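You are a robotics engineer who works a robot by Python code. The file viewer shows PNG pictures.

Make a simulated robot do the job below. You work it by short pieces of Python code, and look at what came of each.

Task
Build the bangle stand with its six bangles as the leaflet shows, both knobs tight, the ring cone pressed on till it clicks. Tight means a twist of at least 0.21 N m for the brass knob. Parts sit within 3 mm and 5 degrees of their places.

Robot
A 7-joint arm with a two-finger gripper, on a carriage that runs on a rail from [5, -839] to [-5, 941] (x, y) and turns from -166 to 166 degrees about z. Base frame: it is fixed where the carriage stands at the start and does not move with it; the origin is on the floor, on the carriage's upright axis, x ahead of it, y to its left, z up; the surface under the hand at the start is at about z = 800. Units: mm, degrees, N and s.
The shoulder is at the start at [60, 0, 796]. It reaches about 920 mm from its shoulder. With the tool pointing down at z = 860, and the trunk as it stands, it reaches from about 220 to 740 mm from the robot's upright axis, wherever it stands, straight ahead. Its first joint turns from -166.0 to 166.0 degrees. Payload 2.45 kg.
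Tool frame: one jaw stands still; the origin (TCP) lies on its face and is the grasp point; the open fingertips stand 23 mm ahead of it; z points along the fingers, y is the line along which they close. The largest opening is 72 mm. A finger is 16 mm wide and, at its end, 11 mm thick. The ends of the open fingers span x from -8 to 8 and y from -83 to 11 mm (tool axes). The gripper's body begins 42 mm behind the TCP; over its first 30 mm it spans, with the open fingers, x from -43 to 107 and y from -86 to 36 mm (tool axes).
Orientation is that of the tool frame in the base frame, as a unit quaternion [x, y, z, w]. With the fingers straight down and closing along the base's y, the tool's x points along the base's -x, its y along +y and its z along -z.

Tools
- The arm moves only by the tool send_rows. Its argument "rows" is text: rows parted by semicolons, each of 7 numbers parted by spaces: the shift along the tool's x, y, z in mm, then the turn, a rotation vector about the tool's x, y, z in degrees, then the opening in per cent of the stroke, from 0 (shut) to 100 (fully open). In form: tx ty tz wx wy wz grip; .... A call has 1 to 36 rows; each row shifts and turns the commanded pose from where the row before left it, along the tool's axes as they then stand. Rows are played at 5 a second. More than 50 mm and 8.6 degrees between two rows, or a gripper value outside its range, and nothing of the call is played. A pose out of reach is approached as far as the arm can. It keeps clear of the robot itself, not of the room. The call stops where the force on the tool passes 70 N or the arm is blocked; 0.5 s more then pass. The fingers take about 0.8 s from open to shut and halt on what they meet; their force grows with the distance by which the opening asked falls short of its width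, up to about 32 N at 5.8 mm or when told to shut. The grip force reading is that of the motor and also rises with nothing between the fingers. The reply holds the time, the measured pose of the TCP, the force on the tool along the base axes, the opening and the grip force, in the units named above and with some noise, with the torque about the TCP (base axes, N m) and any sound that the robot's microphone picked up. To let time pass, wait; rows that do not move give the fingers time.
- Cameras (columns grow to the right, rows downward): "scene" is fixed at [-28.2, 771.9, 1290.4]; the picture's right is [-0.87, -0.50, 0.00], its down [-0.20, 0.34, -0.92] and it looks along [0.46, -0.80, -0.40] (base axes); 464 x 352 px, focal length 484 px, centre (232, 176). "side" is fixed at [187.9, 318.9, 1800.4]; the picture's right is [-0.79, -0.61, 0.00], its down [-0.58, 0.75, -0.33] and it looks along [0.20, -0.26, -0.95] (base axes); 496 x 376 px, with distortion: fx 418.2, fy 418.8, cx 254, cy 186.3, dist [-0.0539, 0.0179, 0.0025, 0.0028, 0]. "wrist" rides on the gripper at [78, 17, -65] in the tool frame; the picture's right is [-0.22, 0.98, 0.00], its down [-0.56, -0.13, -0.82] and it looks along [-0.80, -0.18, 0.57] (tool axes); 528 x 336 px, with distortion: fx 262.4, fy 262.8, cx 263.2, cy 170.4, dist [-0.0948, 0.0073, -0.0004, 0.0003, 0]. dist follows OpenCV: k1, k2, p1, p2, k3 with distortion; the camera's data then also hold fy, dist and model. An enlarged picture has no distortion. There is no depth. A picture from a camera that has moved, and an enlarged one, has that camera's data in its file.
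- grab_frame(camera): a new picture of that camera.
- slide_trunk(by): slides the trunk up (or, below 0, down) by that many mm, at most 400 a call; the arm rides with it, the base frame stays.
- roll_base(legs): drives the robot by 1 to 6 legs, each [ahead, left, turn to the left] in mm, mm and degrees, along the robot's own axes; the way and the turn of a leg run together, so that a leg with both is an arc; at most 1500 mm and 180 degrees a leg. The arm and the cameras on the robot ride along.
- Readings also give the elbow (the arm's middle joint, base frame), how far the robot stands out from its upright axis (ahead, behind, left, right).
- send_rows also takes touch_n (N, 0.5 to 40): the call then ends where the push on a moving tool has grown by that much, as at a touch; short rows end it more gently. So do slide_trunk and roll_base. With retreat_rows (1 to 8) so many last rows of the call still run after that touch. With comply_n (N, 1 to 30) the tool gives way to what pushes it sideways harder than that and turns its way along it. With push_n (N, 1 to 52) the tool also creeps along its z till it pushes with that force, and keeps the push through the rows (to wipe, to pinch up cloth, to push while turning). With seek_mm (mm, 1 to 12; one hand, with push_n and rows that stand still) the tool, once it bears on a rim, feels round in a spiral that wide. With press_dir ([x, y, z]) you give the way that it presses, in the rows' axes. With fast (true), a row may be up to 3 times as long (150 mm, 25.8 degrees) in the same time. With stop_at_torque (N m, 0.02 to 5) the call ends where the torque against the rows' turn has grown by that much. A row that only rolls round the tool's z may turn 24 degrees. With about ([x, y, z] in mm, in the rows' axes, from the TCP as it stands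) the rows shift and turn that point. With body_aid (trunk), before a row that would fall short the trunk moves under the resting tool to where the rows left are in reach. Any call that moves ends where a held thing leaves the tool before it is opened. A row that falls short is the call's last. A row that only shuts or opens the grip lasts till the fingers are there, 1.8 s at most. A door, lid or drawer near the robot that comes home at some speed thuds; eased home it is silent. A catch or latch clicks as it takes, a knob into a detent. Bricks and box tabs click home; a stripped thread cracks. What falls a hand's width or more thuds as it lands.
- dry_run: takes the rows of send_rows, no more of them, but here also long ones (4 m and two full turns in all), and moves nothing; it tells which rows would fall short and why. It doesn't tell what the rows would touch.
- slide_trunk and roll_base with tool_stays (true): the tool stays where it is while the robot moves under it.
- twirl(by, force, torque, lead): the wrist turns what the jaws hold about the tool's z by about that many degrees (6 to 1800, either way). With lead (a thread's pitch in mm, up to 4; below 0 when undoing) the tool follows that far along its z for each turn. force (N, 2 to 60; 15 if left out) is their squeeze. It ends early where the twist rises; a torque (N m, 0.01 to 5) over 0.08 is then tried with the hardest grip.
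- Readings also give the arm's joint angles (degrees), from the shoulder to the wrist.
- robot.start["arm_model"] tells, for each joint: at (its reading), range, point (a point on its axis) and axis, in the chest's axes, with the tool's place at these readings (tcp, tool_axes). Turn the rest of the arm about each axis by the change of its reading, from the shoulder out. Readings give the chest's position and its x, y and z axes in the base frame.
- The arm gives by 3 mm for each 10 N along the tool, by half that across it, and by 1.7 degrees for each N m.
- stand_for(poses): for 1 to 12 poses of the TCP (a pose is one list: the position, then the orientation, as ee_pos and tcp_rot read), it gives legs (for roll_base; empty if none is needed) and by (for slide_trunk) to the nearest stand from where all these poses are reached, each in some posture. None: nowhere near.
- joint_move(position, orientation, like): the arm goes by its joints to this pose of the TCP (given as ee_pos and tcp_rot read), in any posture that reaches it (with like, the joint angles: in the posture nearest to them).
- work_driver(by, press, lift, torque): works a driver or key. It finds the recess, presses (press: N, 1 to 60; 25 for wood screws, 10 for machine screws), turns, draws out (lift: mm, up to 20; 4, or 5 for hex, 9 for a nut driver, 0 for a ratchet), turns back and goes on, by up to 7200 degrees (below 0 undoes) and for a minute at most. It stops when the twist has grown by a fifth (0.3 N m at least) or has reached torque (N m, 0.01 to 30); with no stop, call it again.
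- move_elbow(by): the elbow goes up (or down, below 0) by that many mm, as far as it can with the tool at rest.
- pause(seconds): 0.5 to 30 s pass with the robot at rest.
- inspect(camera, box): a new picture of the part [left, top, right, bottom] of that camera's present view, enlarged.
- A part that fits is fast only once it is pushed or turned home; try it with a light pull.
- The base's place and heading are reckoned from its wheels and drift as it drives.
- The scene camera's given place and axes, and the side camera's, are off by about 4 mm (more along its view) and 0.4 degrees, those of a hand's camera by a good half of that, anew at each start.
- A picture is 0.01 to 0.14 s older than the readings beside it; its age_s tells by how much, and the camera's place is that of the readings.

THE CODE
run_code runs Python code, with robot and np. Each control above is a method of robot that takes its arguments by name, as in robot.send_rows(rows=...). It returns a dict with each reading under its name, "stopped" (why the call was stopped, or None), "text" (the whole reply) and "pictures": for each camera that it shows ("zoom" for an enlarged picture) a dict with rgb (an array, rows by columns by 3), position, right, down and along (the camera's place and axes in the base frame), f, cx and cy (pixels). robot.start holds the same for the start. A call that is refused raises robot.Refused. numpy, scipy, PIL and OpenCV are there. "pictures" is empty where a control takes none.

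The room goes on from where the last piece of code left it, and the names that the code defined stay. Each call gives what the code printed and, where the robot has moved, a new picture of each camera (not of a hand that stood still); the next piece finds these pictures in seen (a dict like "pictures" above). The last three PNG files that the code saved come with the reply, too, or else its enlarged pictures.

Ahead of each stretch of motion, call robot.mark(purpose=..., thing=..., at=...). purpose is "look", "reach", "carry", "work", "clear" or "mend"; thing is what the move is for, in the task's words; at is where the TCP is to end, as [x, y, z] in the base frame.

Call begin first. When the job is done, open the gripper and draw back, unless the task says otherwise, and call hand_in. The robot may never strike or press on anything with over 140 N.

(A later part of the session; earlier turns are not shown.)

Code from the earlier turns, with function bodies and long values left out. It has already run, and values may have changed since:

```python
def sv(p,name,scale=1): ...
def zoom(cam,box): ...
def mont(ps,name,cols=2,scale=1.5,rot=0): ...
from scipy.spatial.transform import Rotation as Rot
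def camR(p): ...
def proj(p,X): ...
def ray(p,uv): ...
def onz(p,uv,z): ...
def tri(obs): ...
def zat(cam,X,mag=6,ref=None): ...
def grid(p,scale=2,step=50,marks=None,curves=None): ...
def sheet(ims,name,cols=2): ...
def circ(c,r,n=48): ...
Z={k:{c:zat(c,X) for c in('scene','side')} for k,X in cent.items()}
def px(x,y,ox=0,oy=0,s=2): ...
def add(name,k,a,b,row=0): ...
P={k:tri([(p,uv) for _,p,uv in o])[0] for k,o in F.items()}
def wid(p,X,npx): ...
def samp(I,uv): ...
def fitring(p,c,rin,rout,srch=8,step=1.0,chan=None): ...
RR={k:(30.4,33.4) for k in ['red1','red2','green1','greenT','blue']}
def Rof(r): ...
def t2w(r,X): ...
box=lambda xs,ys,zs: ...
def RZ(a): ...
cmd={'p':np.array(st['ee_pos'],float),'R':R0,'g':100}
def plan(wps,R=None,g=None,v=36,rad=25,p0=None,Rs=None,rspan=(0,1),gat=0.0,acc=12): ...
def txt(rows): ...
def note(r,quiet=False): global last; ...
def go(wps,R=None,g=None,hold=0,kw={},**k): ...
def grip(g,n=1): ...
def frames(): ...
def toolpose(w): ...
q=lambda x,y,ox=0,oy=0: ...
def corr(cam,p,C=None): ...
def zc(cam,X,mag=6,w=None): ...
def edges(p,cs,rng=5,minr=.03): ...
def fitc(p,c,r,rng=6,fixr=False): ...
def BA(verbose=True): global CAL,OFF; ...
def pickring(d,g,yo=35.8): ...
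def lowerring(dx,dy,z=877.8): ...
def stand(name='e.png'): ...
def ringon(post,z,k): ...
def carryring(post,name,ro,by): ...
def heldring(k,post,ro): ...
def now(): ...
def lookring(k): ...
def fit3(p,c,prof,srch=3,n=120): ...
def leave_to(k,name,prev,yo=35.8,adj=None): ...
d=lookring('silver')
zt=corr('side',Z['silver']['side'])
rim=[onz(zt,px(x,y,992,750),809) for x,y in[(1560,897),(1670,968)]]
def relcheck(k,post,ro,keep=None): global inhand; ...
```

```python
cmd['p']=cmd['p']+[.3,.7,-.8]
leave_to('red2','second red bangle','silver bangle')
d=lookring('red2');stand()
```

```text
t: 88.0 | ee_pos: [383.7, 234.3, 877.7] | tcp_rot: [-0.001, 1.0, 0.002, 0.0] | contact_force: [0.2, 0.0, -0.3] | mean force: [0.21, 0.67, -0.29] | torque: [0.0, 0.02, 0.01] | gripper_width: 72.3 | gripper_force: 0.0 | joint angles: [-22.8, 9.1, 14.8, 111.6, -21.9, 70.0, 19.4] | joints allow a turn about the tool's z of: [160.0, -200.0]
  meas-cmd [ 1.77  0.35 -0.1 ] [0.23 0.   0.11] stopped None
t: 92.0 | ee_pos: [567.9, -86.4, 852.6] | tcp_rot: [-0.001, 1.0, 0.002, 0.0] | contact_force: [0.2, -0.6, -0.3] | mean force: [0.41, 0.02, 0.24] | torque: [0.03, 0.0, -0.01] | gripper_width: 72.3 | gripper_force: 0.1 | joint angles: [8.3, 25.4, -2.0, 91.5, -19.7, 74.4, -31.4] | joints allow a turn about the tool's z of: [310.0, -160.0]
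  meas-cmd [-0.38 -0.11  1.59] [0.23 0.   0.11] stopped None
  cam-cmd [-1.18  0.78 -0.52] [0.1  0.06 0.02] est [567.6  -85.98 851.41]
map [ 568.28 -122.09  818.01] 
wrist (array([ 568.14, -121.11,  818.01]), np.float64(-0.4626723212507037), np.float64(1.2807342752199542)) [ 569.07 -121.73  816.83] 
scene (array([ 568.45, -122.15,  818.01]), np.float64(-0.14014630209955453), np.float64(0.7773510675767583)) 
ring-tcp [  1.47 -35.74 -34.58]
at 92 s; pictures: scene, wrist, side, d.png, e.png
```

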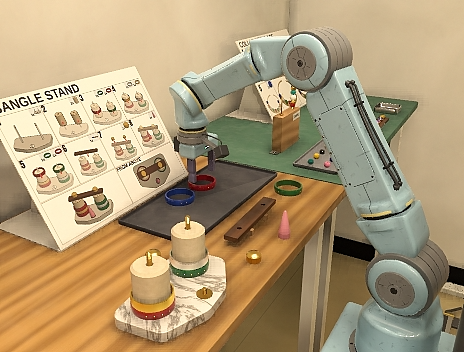

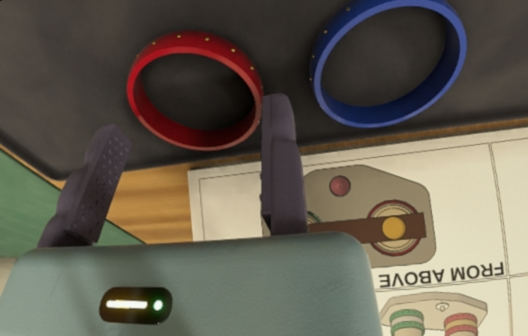

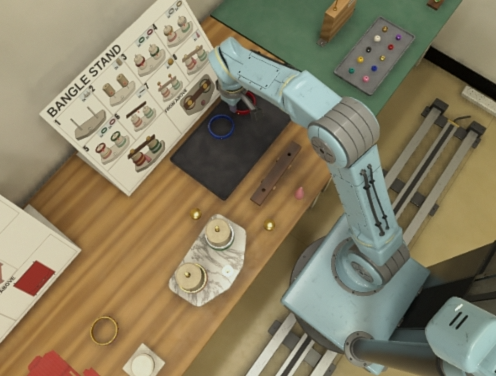

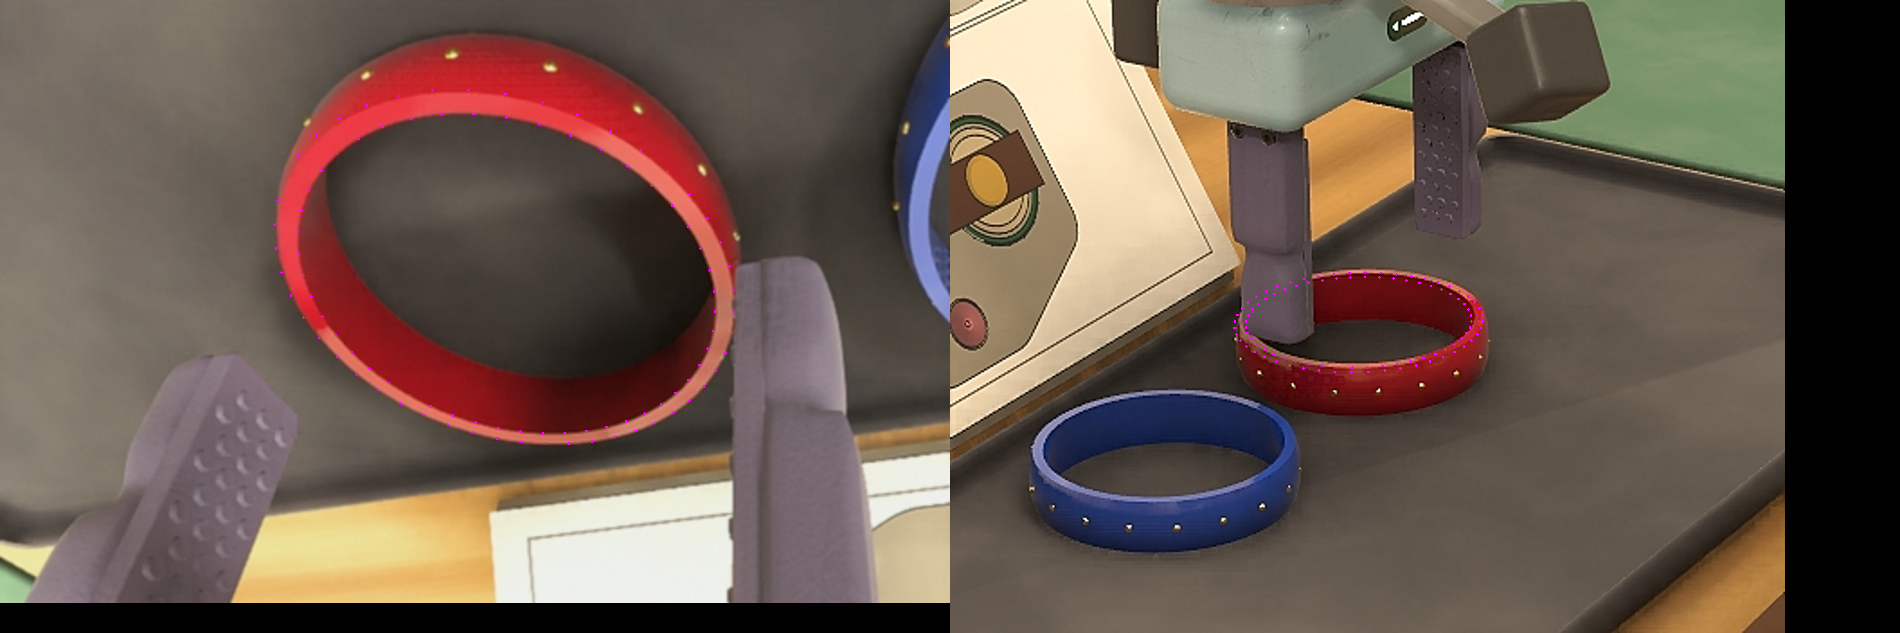

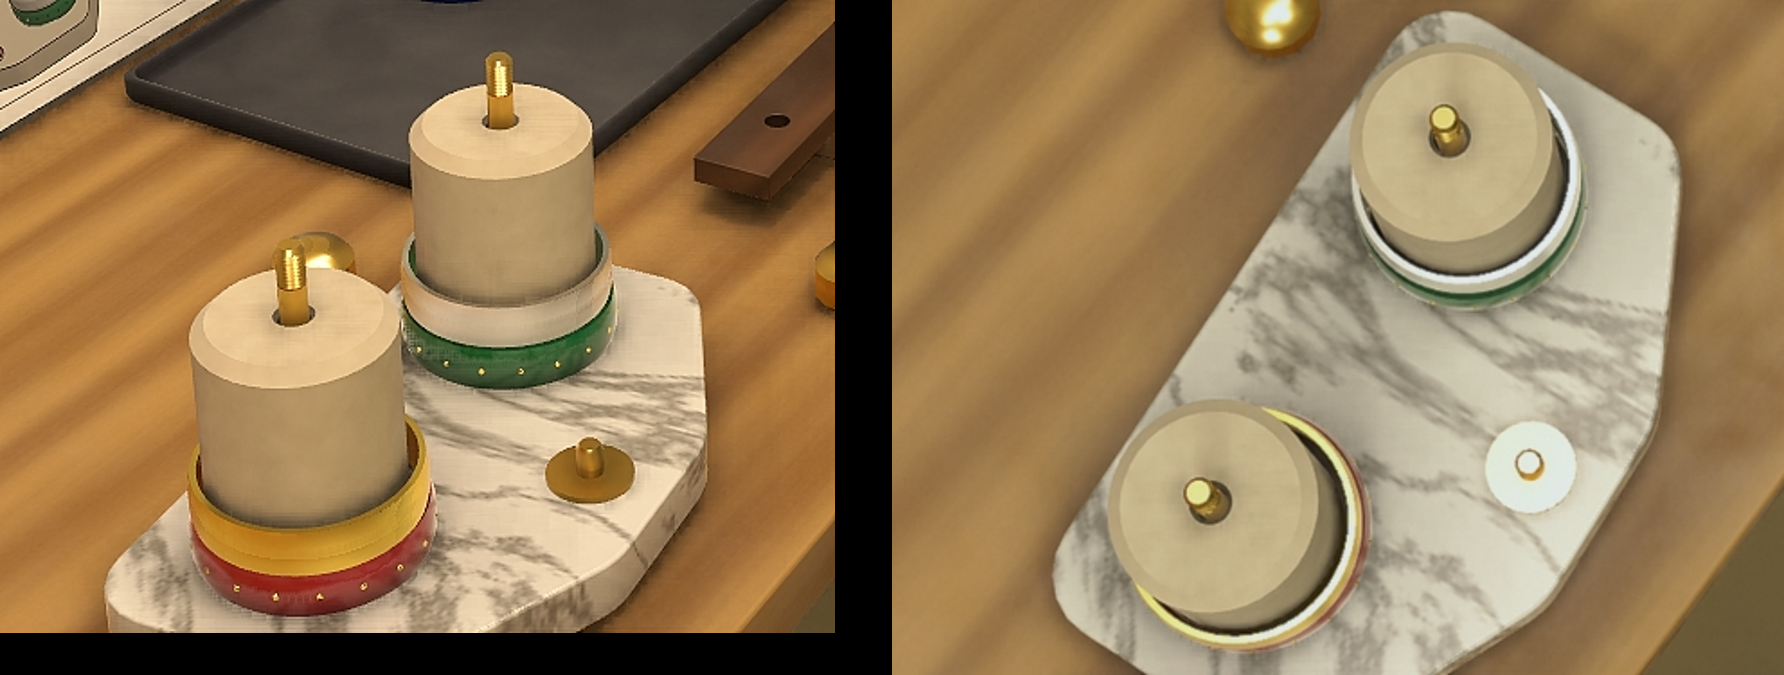

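```python
pickring(d+[-.4,0,.8],89)
carryring('postL_top','second red bangle',33.8,0)
e=relcheck('red2','postL_top',33.8)
```

```text
t: 93.3 | ee_pos: [569.6, -86.3, 830.2] | tcp_rot: [-0.001, 1.0, 0.002, 0.0] | contact_force: [-0.3, -0.8, 0.4] | torque: [0.0, 0.01, 0.04] | gripper_width: 72.3 | gripper_force: 0.1 | joint angles: [8.3, 26.9, -1.9, 93.2, -18.4, 70.6, -30.0] | joints allow a turn about the tool's z of: [310.0, -170.0]
  meas-cmd [ 0.25 -0.07  1.17] [0.23 0.   0.11] stopped None
t: 93.8 | ee_pos: [569.9, -85.5, 830.2] | tcp_rot: [-0.001, 1.0, 0.002, 0.0] | contact_force: [-0.2, 0.2, 0.4] | mean force: [-0.14, 0.19, -0.16] | torque: [-0.01, 0.01, -0.03] | gripper_width: 66.7 | gripper_force: 17.3 | joint angles: [8.3, 26.9, -1.9, 93.1, -18.4, 70.8, -30.1] | joints allow a turn about the tool's z of: [310.0, -170.0]
  meas-cmd [0.55 0.73 1.17] [0.23 0.   0.11] stopped None
t: 98.1 | ee_pos: [369.9, 350.1, 949.8] | tcp_rot: [-0.001, 1.0, 0.002, 0.0] | contact_force: [-0.2, -0.1, -0.6] | mean force: [0.09, -0.04, 0.0] | torque: [0.02, 0.03, 0.01] | gripper_width: 66.7 | gripper_force: 17.6 | joint angles: [-35.3, 16.0, 17.1, 89.3, -31.1, 89.9, 26.4] | joints allow a turn about the tool's z of: [150.0, -210.0]
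  meas-cmd [-0.07 -0.37 -0.2 ] [0.23 0.   0.11] stopped None
  cam-cmd [ 0.3   0.6  -0.81] [ 0.07 -0.01 -0.05] est [370.08 350.59 949.56]
ring [369.31 316.7  936.48] 0.89 [ -0.77 -33.89 -13.07] roll [369.51 316.88 895.97] 0.73 ring-roll [-0.2  -0.18 40.52] tcp z true 948.4904582318209
at 98 s; pictures: scene, wrist, side, d.png
```

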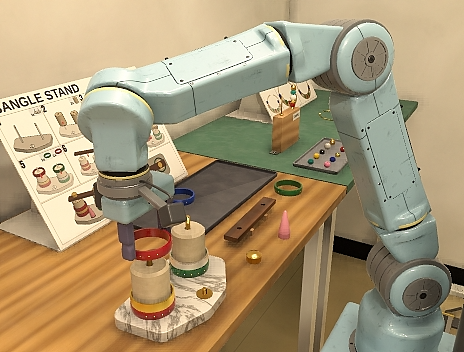

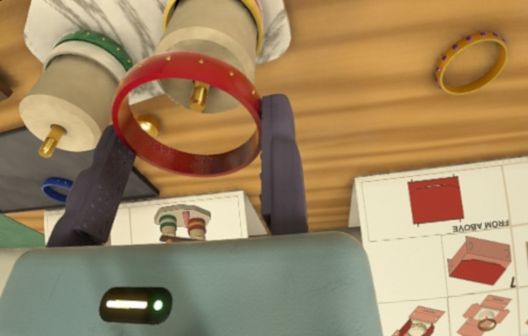

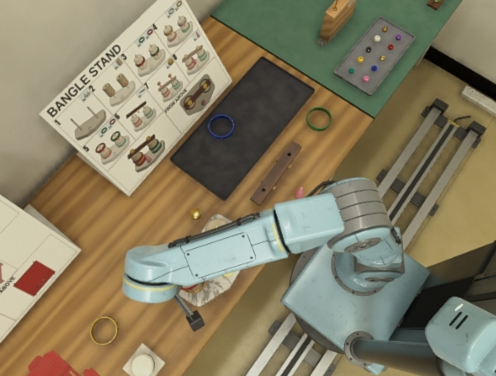

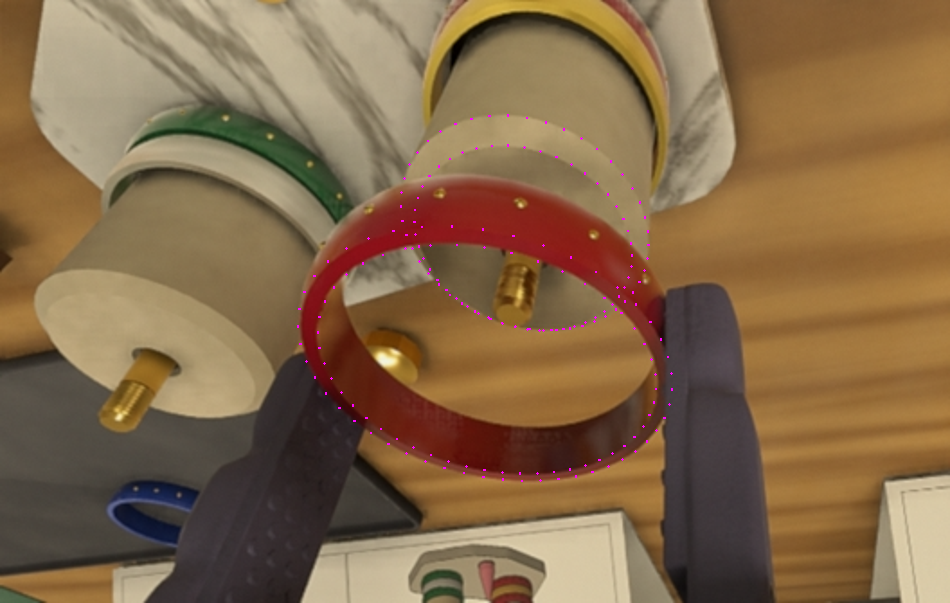

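```python
lowerring(.3,-.2,878.3)
e=relcheck('red2','postL_top',33.8,keep=inhand)
leave_to('greenT','second green bangle','second red bangle',adj=(np.r_[-e[:2]*.8,0] if np.linalg.norm(e[:2])>1.4 else None))
d=lookring('greenT');stand()
```

```text
t: 101.4 | ee_pos: [370.0, 350.9, 879.3] | tcp_rot: [-0.001, 1.0, 0.002, 0.0] | contact_force: [-0.4, 0.3, 0.3] | torque: [0.0, 0.01, 0.01] | gripper_width: 66.7 | gripper_force: 17.5 | joint angles: [-35.5, 18.4, 16.8, 98.6, -26.8, 75.2, 33.0] | joints allow a turn about the tool's z of: [150.0, -230.0]
  meas-cmd [-0.27  0.63  1.  ] [0.23 0.   0.11] stopped None
  cam-cmd [-0.39 -0.54  0.85] [ 0.13  0.16 -0.05] est [369.99 350.28 879.08]
ring [369.22 316.39 866.01] 0 [ -0.77 -33.89 -13.07] roll [369.45 316.41 895.45] 0.81 ring-roll [ -0.24  -0.02 -29.44] tcp z true 878.5302773751605
t: 101.7 | ee_pos: [370.0, 350.9, 879.3] | tcp_rot: [-0.001, 1.0, 0.002, 0.0] | contact_force: [0.0, -0.1, -0.5] | mean force: [0.4, 0.1, -0.47] | torque: [0.01, -0.04, 0.0] | gripper_width: 72.1 | gripper_force: 0.1 | joint angles: [-35.5, 18.4, 16.9, 98.6, -26.8, 75.2, 33.0] | joints allow a turn about the tool's z of: [150.0, -230.0]
  meas-cmd [-0.27  0.63  1.  ] [0.23 0.   0.11] stopped None
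t: 106.7 | ee_pos: [379.4, -172.8, 847.9] | tcp_rot: [-0.001, 1.0, 0.002, 0.0] | contact_force: [-0.2, -0.3, 0.0] | mean force: [-0.27, 0.14, -0.17] | torque: [-0.06, 0.02, 0.01] | gripper_width: 72.1 | gripper_force: 0.1 | joint angles: [6.9, 6.8, -23.4, 121.1, -13.3, 61.9, -48.9] | joints allow a turn about the tool's z of: [350.0, -120.0]
  meas-cmd [ 1.53 -0.83  1.37] [0.23 0.   0.11] stopped None
  cam-cmd [ 0.82 -0.11  0.28] [0.23 0.08 0.02] est [ 378.85 -172.35  847.21]
map [ 377.87 -207.77  813.53] 
wrist (array([ 379.12, -206.89,  813.53]), np.float64(-0.543820759864962), np.float64(0.3415340130835071)) [ 380.26 -207.63  812.1 ] 
scene (array([ 378.61, -209.13,  813.53]), np.float64(-0.009949546070733475), np.float64(0.4875567923194704)) 
ring-tcp [  1.41 -35.29 -35.11]
at 107 s; pictures: scene, wrist, side, d.png, e.png
```

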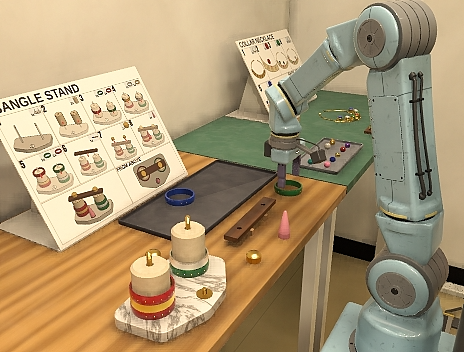

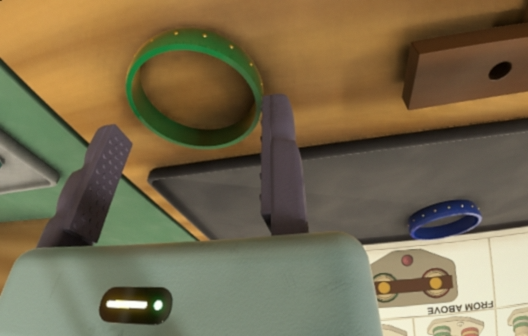

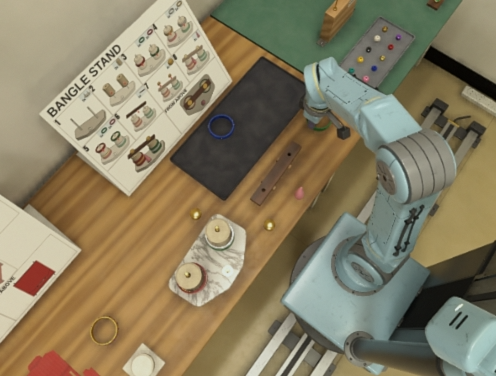

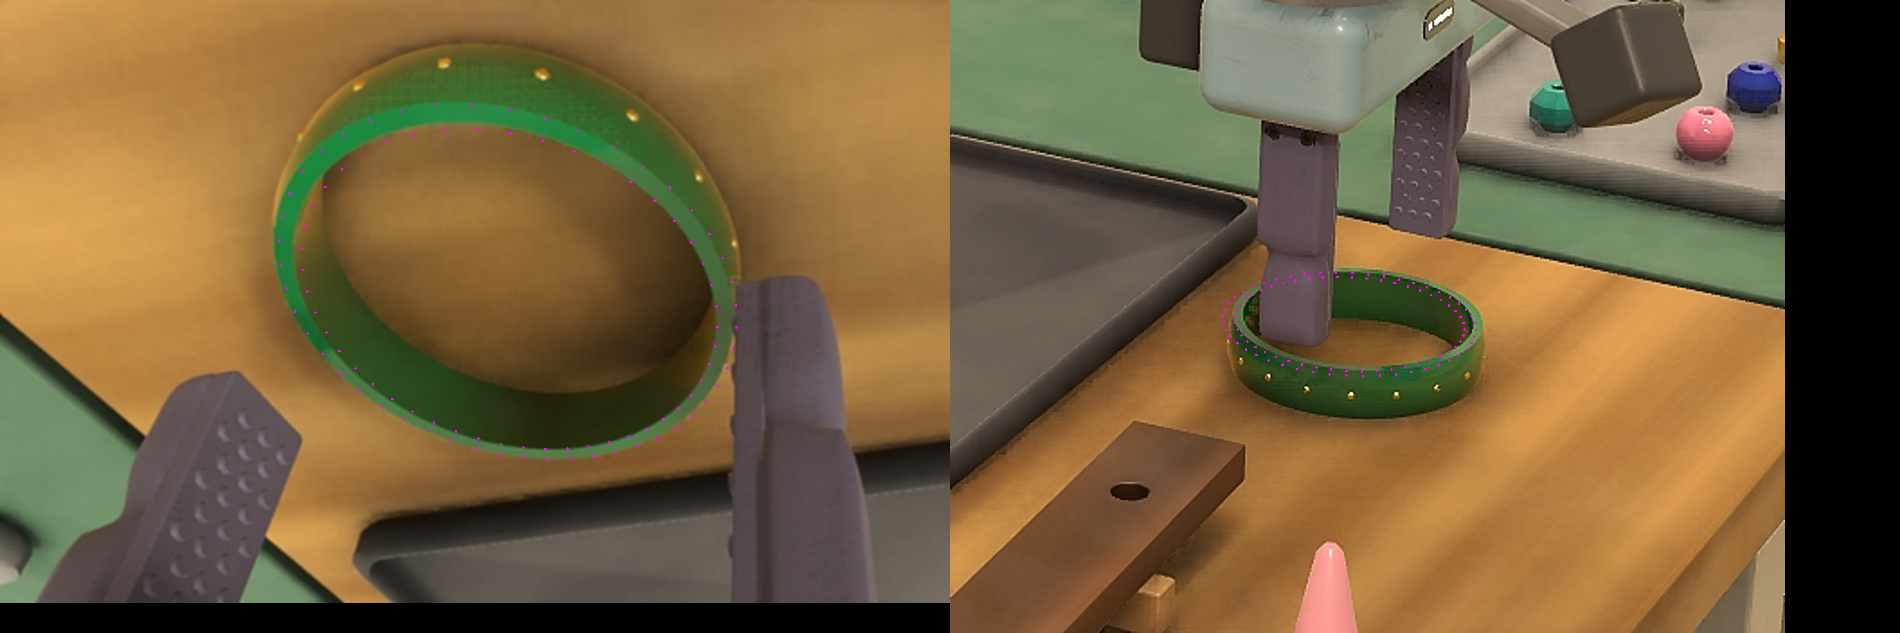

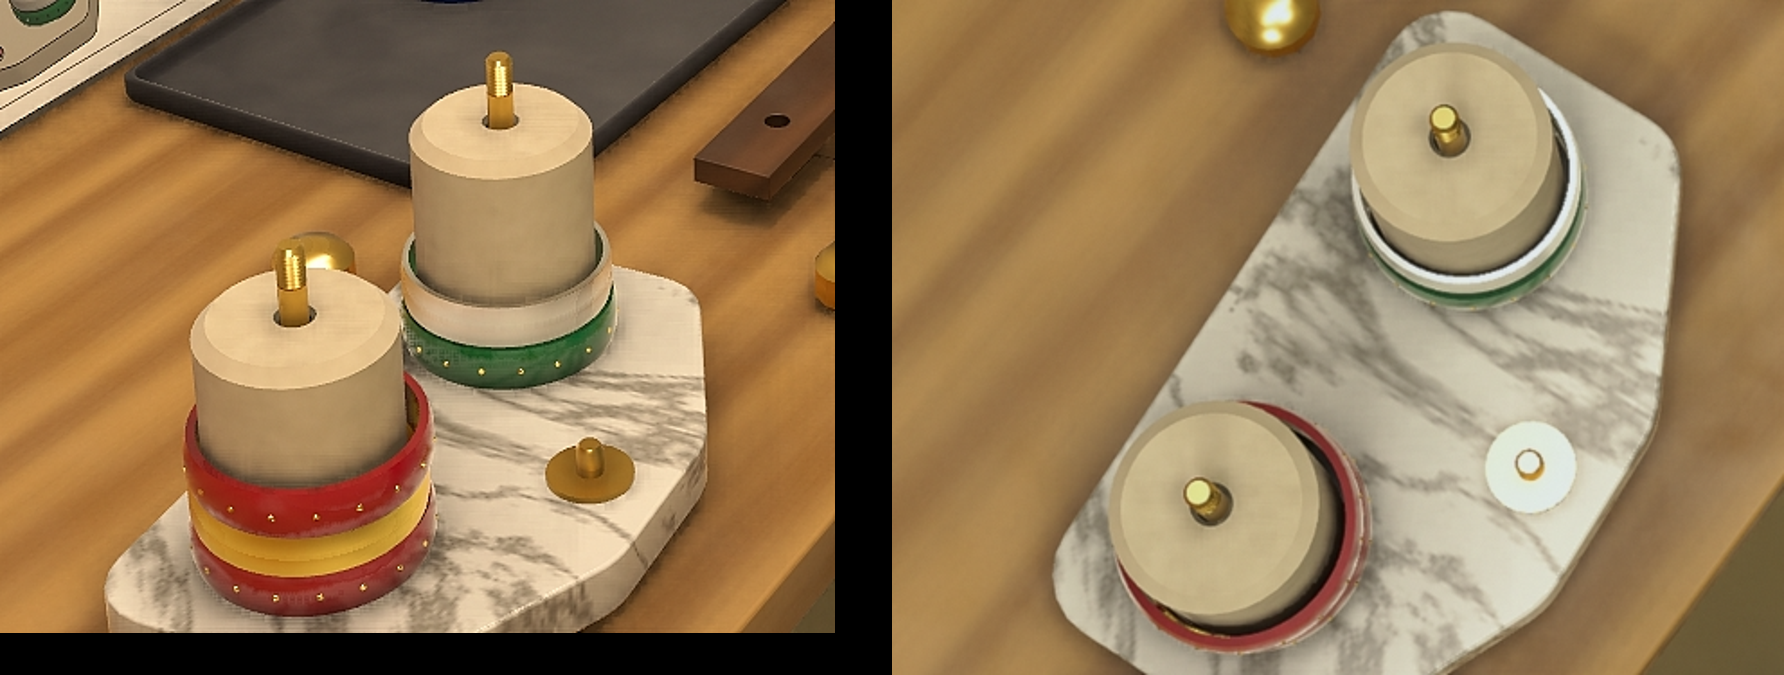

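```python
w,t,R=now();zw=zc('wrist',P['greenT'],2,w)
a,s=fit3(zw,P['greenT'],[(30.35,0),(33.35,0),(30.35,-14)]);d=a-t;print(a,s,d)
assert s>.7 and np.linalg.norm(a-P['greenT'])<2.5
pickring(d+[0,0,.4],89)
carryring('postR_top','second green bangle',33.8,0)
e=relcheck('greenT','postR_top',33.8)
```

```text
cam-cmd [ 0.82 -0.11  0.28] [0.23 0.08 0.02] est [ 378.85 -172.35  847.21]
[ 379.1  -207.81  812.9 ] 0.9 [  0.25 -35.46 -34.31]
t: 108.0 | ee_pos: [379.2, -172.6, 823.9] | tcp_rot: [0.0, 1.0, 0.0, -0.001] | contact_force: [-0.1, 0.1, -0.9] | torque: [-0.04, -0.01, 0.02] | gripper_width: 72.1 | gripper_force: 0.0 | joint angles: [7.5, 8.8, -23.3, 123.6, -10.5, 56.8, -48.7] | joints allow a turn about the tool's z of: [350.0, -130.0]
  meas-cmd [ 1.08 -0.97 -0.53] [0.   0.11 0.  ] stopped None
t: 108.5 | ee_pos: [379.1, -172.6, 823.9] | tcp_rot: [0.0, 1.0, 0.0, -0.001] | contact_force: [0.0, -0.2, 0.2] | mean force: [0.12, 0.18, 0.11] | torque: [-0.02, -0.03, 0.05] | gripper_width: 66.8 | gripper_force: 17.9 | joint angles: [7.5, 8.8, -23.3, 123.6, -10.5, 56.8, -48.6] | joints allow a turn about the tool's z of: [350.0, -130.0]
  meas-cmd [ 0.98 -0.97 -0.53] [0.   0.11 0.  ] stopped None
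t: 112.6 | ee_pos: [382.8, 233.2, 950.8] | tcp_rot: [0.0, 1.0, 0.0, -0.001] | contact_force: [0.2, -0.5, -0.1] | mean force: [0.12, -0.34, -0.59] | torque: [0.03, 0.0, 0.0] | gripper_width: 66.8 | gripper_force: 17.7 | joint angles: [-23.2, 5.9, 13.9, 102.3, -26.1, 85.6, 12.7] | joints allow a turn about the tool's z of: [160.0, -190.0]
  meas-cmd [ 0.27 -1.75  0.8 ] [0.   0.11 0.  ] stopped None
  cam-cmd [ 0.31 -2.    0.02] [0.07 0.12 0.02] est [382.78 233.35 950.33]
ring [384.02 199.43 940.11] 0.9 [  1.25 -33.92 -10.22] roll [382.72 201.11 896.44] 0.68 ring-roll [ 1.3  -1.67 43.67] tcp z true 948.791256502775
at 113 s; pictures: scene, wrist, side, d.png
```

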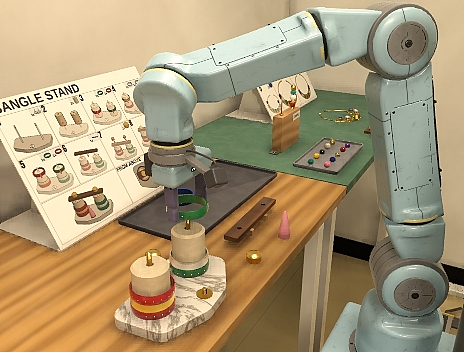

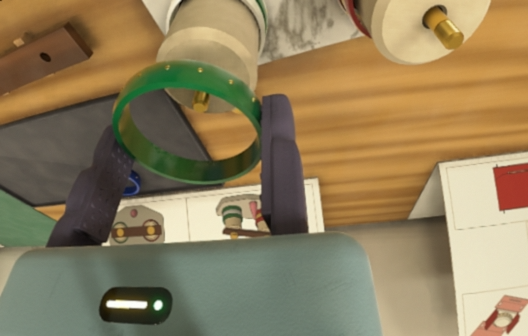

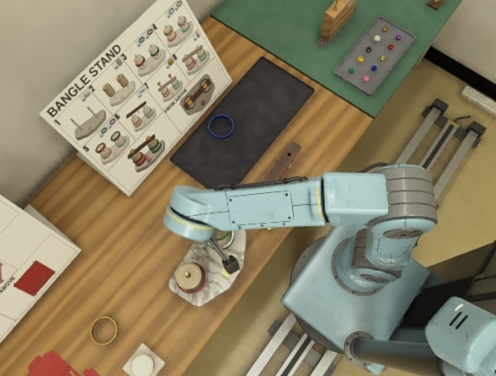

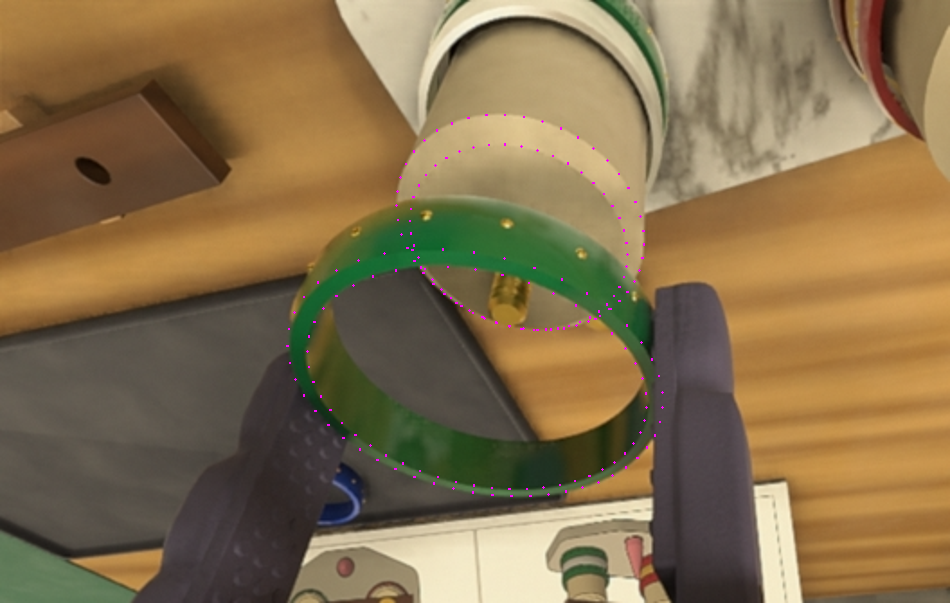

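```python
lowerring(-1.0,1.0,878.0)
e=relcheck('greenT','postR_top',33.8,keep=inhand)
if np.linalg.norm(e[:2])>1.4: go([cmd['p']+np.r_[-e[:2]*.8,0]])
p=cmd['p'].copy()
robot.mark(purpose='clear',thing='second green bangle',at=[p[0],p[1]+2,955])
r=grip(100)
bm=(P['barL']+P['barR'])/2;v=P['barL']-P['barR'];ab=np.degrees(np.arctan2(-v[0],v[1]));print(bm,ab,np.linalg.norm(v))
Rb=RZ(90+ab);tg=bm+Rb.apply([0,19,0]);tg[2]=856
robot.mark(purpose='reach',thing='top bar',at=[tg[0],tg[1],830])
wp=[[p[0],p[1]+2,p[2]+4],[p[0],p[1]+2,968],[tg[0],tg[1],955],tg]
kk=dict(R=Rb,g=62,gat=.3,rad=[1,25,60],rspan=(.18,.95),v=30)
rows=plan(wp,**kk)[0];print(len(rows),robot.dry_run(rows=txt(rows))['text'])
r=go(wp,hold=2,**kk)
w,t,R=now()
ms=[P[k] for k in('barL','barR','barc1','barc2','barc3','barc4')]
zw=zc('wrist',bm+[0,25,0],1.6,w);zs=zc('scene',bm,4)
sheet([grid(z,1.8,marks=ms,step=0) for z in (zw,zs)],'d.png');stand()
```

```text
t: 116.0 | ee_pos: [381.6, 235.8, 878.0] | tcp_rot: [0.0, 1.0, 0.0, -0.001] | contact_force: [-0.6, -0.6, -0.6] | torque: [0.0, 0.0, 0.0] | gripper_width: 66.8 | gripper_force: 17.9 | joint angles: [-23.8, 9.1, 14.0, 111.8, -21.6, 70.0, 19.6] | joints allow a turn about the tool's z of: [160.0, -200.0]
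  meas-cmd [ 0.07 -0.15  0.  ] [0.   0.11 0.  ] stopped None
  cam-cmd [-1.62  0.03  0.07] [ 0.11  0.14 -0.  ] est [380.83 235.9  878.03]
ring [382.07 201.99 867.81] 0 [  1.25 -33.92 -10.22] roll [381.96 202.13 895.64] 0.79 ring-roll [  0.11  -0.15 -27.83] tcp z true 877.2875464598396
t: 116.3 | ee_pos: [381.7, 235.9, 878.0] | tcp_rot: [0.0, 1.0, 0.0, -0.001] | contact_force: [-0.2, 0.4, 0.1] | mean force: [0.24, 0.14, 0.24] | torque: [-0.01, 0.0, 0.03] | gripper_width: 71.9 | gripper_force: 0.1 | joint angles: [-23.8, 9.1, 14.0, 111.8, -21.6, 69.9, 19.6] | joints allow a turn about the tool's z of: [160.0, -200.0]
  meas-cmd [ 0.17 -0.05  0.  ] [0.   0.11 0.  ] stopped None
[374.52 -12.92 821.78] 2.914513200170334 116.17218416831896
17 every row is in reach
t: 120.2 | ee_pos: [355.6, -14.0, 855.8] | tcp_rot: [0.723, -0.69, -0.002, 0.0] | contact_force: [1.4, 0.3, -0.2] | mean force: [0.26, -0.15, -0.11] | torque: [0.0, 0.02, 0.03] | gripper_width: 44.7 | gripper_force: 0.0 | joint angles: [-9.4, -3.3, -11.5, 130.5, -17.5, 62.0, -111.0] | joints allow a turn about the tool's z of: [280.0, -60.0]
  meas-cmd [ 0.05 -0.12 -0.2 ] [ 0.16  0.17 -0.24] stopped None
  cam-cmd [0.   0.57 0.17] [ 0.08  0.13 -0.25] est [355.57 -13.67 856.  ]
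at 120 s; pictures: scene, wrist, side, d.png, e.png
```

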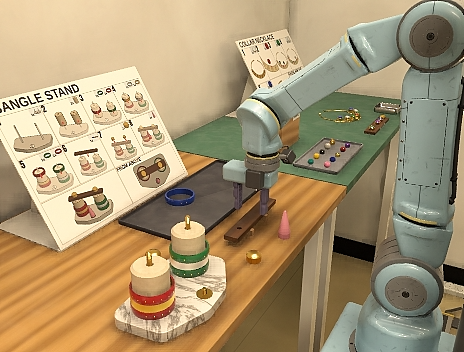

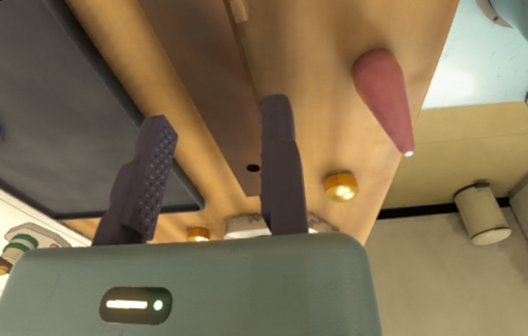

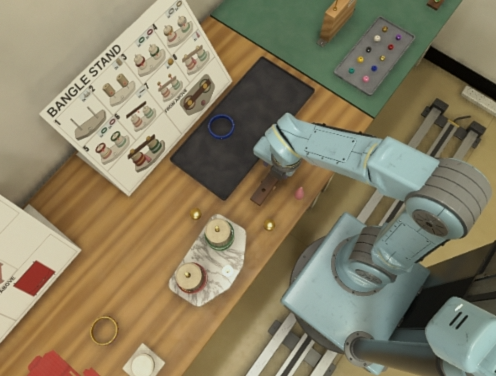

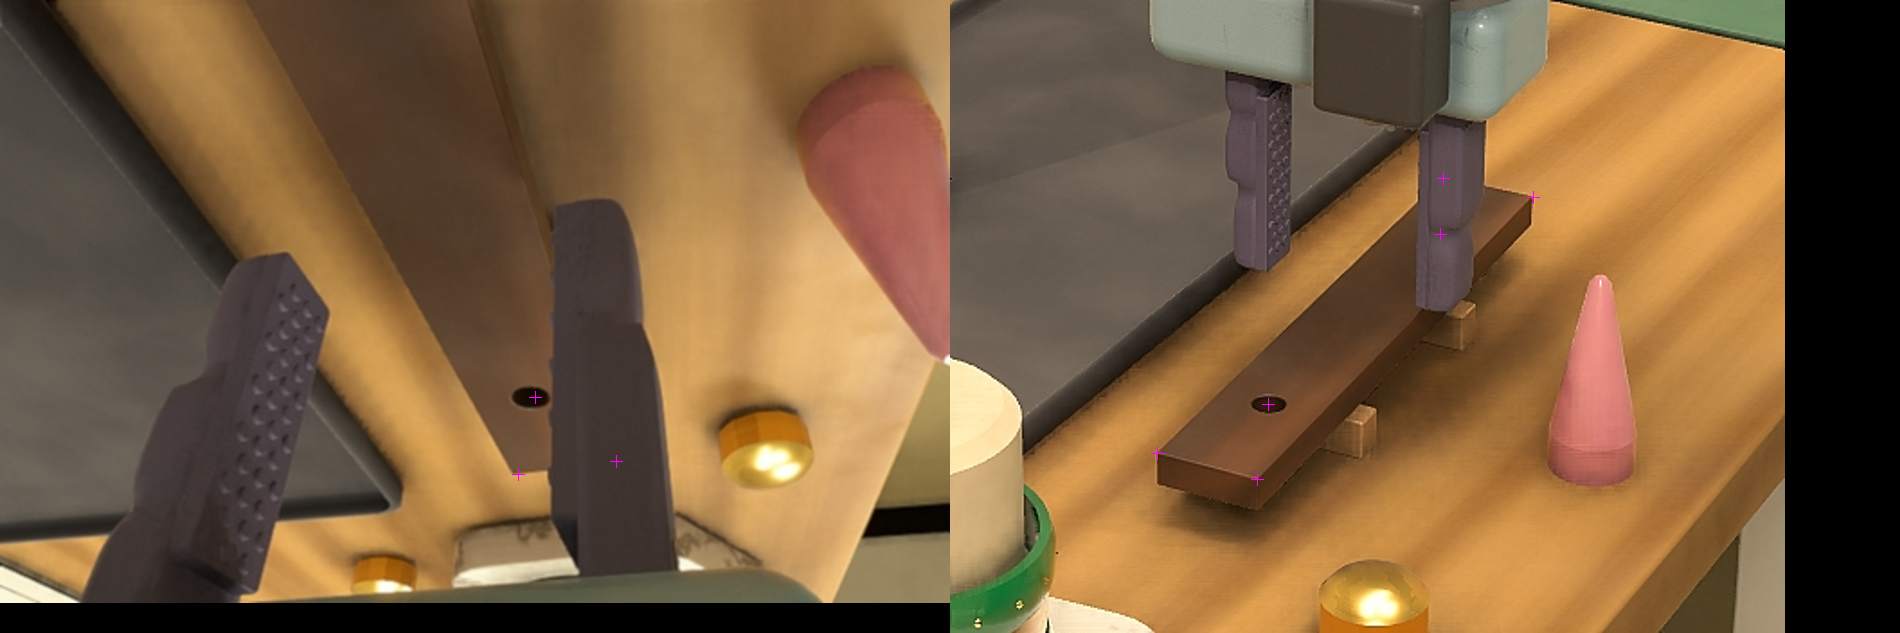

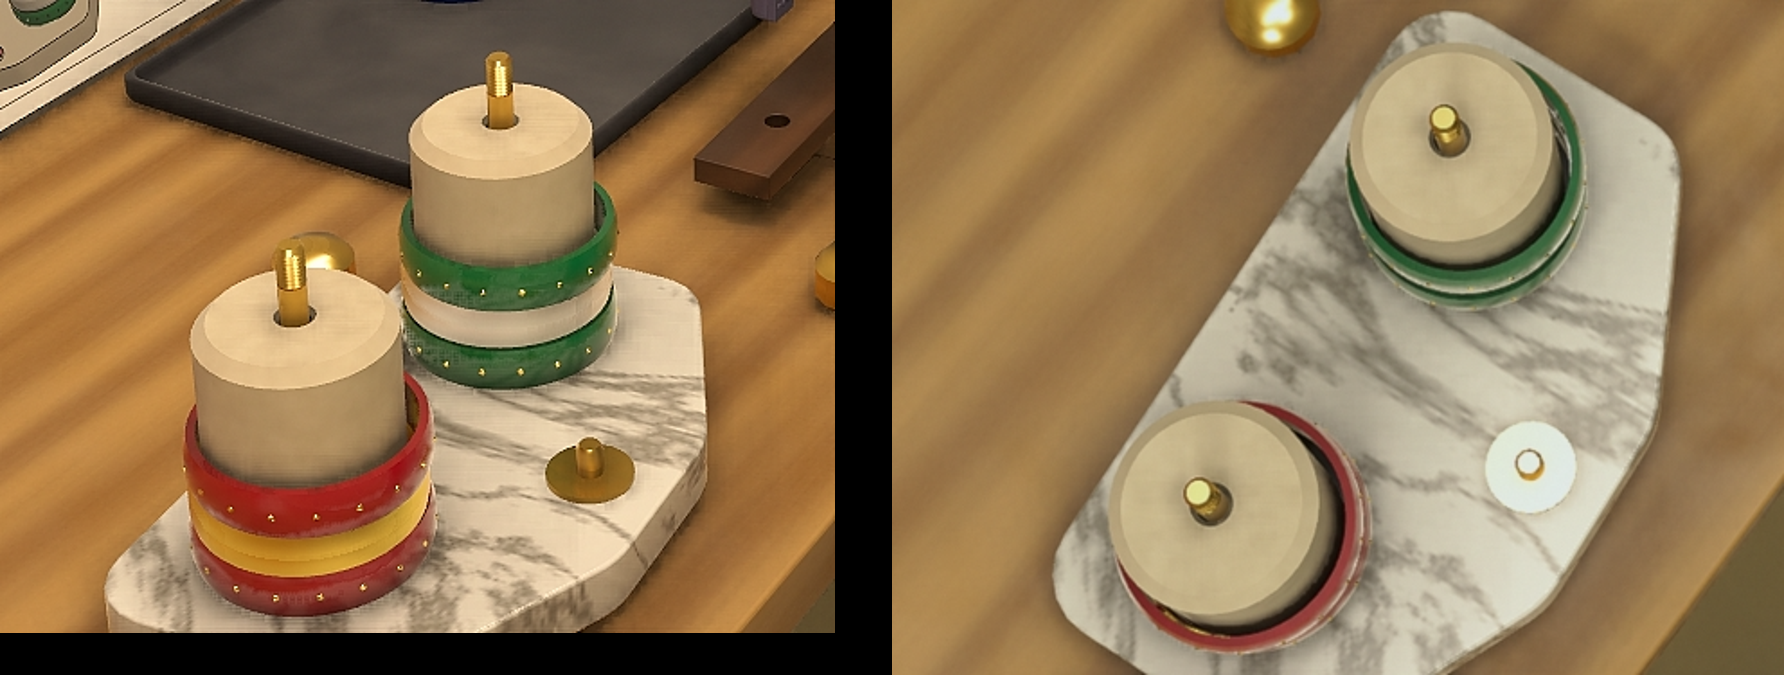

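```python
zcone=zc('wrist',P['cone']-[0,0,32],2.6,w);zkb=zc('wrist',(308,105,808),6,w)
tg=bm+Rb.apply([0,15.0,0]);tg[2]=830.5;mid=bm+Rb.apply([0,17.3,0]);mid[2]=838
r=go([mid,tg],rad=3,v=8,acc=5,kw=dict(touch_n=5))
assert not r['stopped']
r=grip(30)
w,t,R=now()
zw=zc('wrist',bm+[0,15,0],1.6,w);zs=zc('scene',bm,4);zd=zc('side',P['barL'],6);zw2=zc('wrist',P['barL'],6,w)
sheet([grid(z,1.8,marks=ms,step=0) for z in (zw,zs,zd,zw2)],'d.png')
```

```text
t: 121.6 | ee_pos: [359.2, -13.3, 830.3] | tcp_rot: [0.723, -0.69, -0.001, 0.001] | contact_force: [0.1, -0.3, 0.3] | torque: [-0.01, 0.0, 0.01] | gripper_width: 44.7 | gripper_force: 0.0 | joint angles: [-9.2, -0.5, -11.7, 133.0, -14.9, 55.8, -109.8] | joints allow a turn about the tool's z of: [280.0, -60.0]
  meas-cmd [-0.34  0.38 -0.2 ] [-0.    0.16 -0.24] stopped None
t: 122.8 | ee_pos: [359.3, -13.3, 830.3] | tcp_rot: [0.726, -0.688, -0.002, 0.002] | contact_force: [1.0, 0.2, 0.8] | mean force: [-0.09, 0.08, 0.11] | torque: [-0.01, -0.01, -0.01] | gripper_width: 28.6 | gripper_force: 31.6 | joint angles: [-9.2, -0.5, -11.7, 133.0, -14.9, 55.7, -110.3] | joints allow a turn about the tool's z of: [280.0, -60.0]
  meas-cmd [-0.24  0.38 -0.2 ] [-0.01  0.32  0.16] stopped None
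  cam-cmd [-1.77  0.56 -1.07] [0.05 0.15 0.3 ] est [358.65 -13.28 829.94]
at 123 s; pictures: scene, wrist, side, d.png
```

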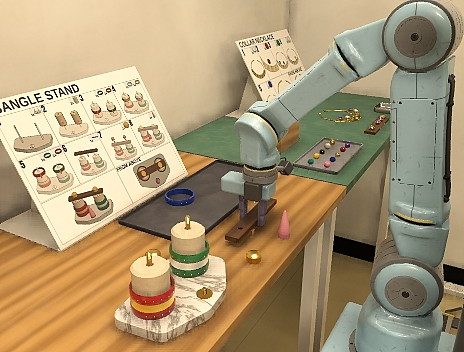

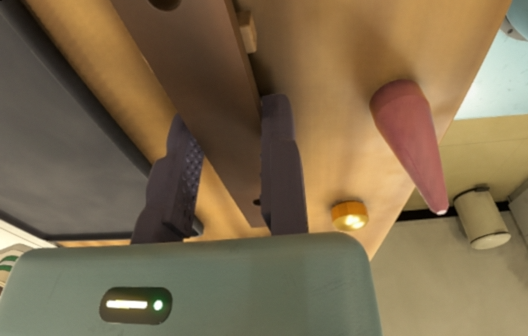

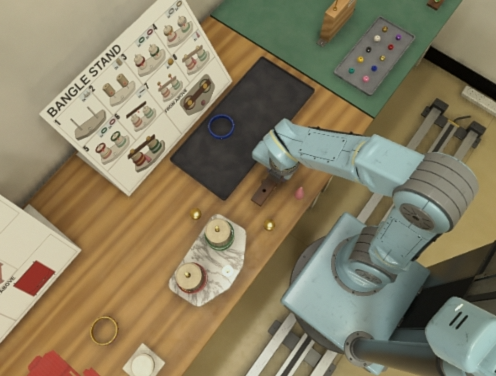

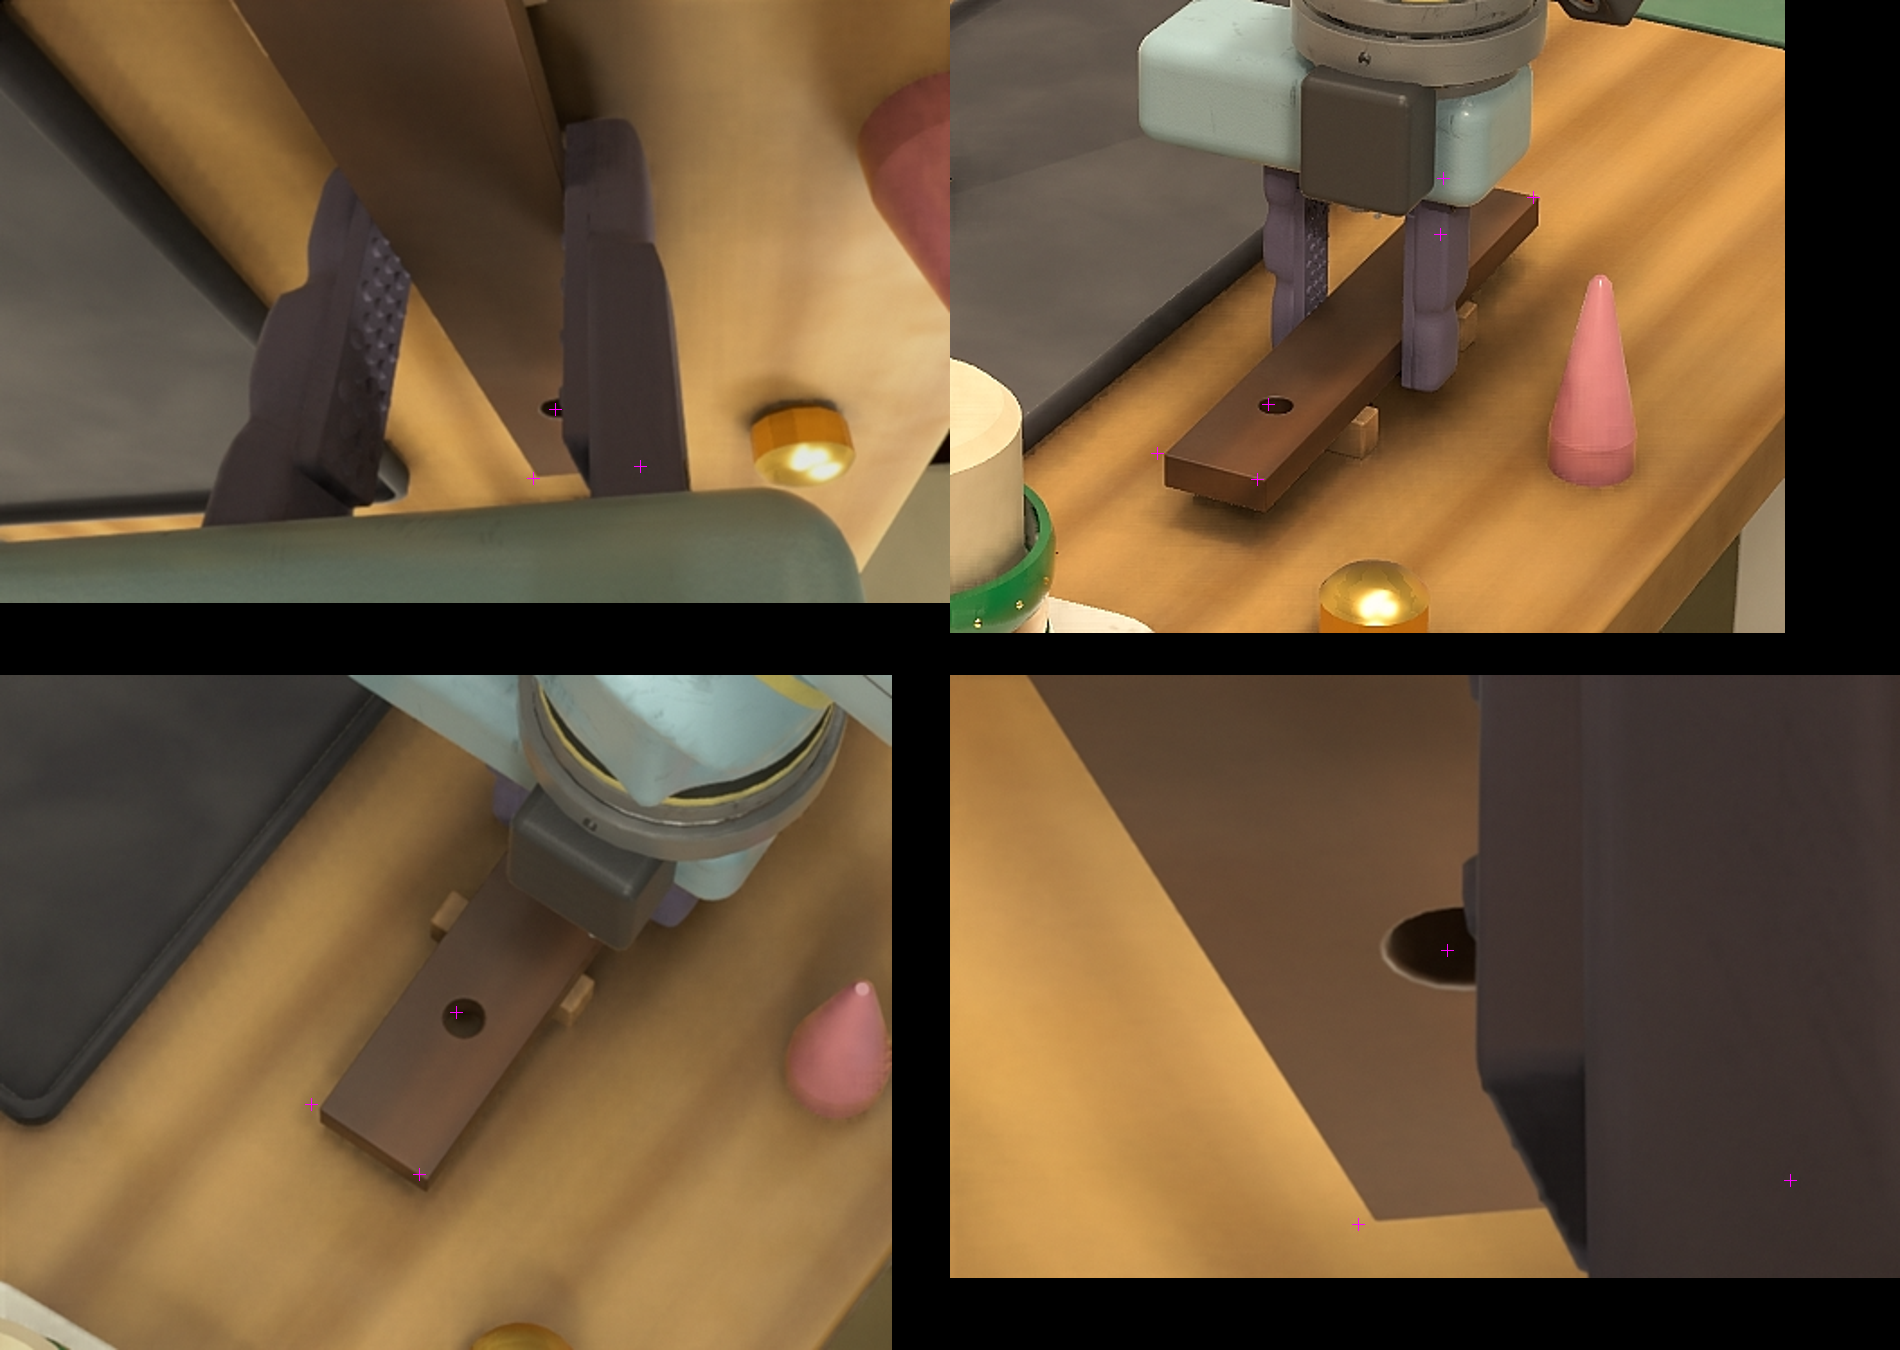

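```python
pm=(P['postL_top']+P['postR_top'])/2;v=P['postL_top']-P['postR_top'];ap=np.degrees(np.arctan2(-v[0],v[1]));print(pm,ap,np.linalg.norm(v))
Rp=RZ(90+ap-.2);tg=pm+Rp.apply([0,14.6,0]);tg[2]=941
robot.mark(purpose='carry',thing='top bar',at=[tg[0],tg[1],913.5])
p=cmd['p'].copy()
r=go([[p[0],p[1],965],[tg[0],tg[1],962],tg],R=Rp,rad=[50,16],v=30,acc=10,rspan=(.15,.9),hold=2)
def barpts(c,a):
    M=Rot.from_euler('z',a,degrees=True);return c+M.apply([[0,58.1,0],[0,-58.1,0],[14.8,95,0],[-14.8,95,0],[14.8,-95,0],[-14.8,-95,0],[14.8,95,-10],[-14.8,95,-10],[-14.8,-95,-10]])
w,t,R=now();ms=list(barpts(pm*[1,1,0]+[0,0,932.5],ap))
zs1=zc('scene',P['postL_top']+[0,12,8],6);zs2=zc('scene',P['postR_top']+[0,-12,8],6);zd1=zc('side',P['postL_top'],6);zd2=zc('side',P['postR_top'],6)
sheet([grid(z,1.8,marks=ms,step=0) for z in (zs1,zs2,zd1,zd2)],'d.png')
```

```text
[375.95 258.91 917.13] 6.203877494492722 116.20020877161704
t: 126.4 | ee_pos: [360.5, 258.6, 941.1] | tcp_rot: [0.743, -0.67, 0.0, 0.0] | contact_force: [-0.1, -0.6, -0.3] | mean force: [0.13, 0.15, -0.47] | torque: [0.01, 0.0, 0.0] | gripper_width: 28.6 | gripper_force: 31.6 | joint angles: [-28.1, 5.9, 13.8, 104.1, -25.5, 83.2, -77.6] | joints allow a turn about the tool's z of: [250.0, -90.0]
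  meas-cmd [-0.93  1.22  0.1 ] [-0.   -0.   -0.09] stopped None
  cam-cmd [-0.76  1.2  -0.67] [ 0.01 -0.07  0.  ] est [360.71 258.41 940.74]
at 126 s; pictures: scene, wrist, side, d.png
```

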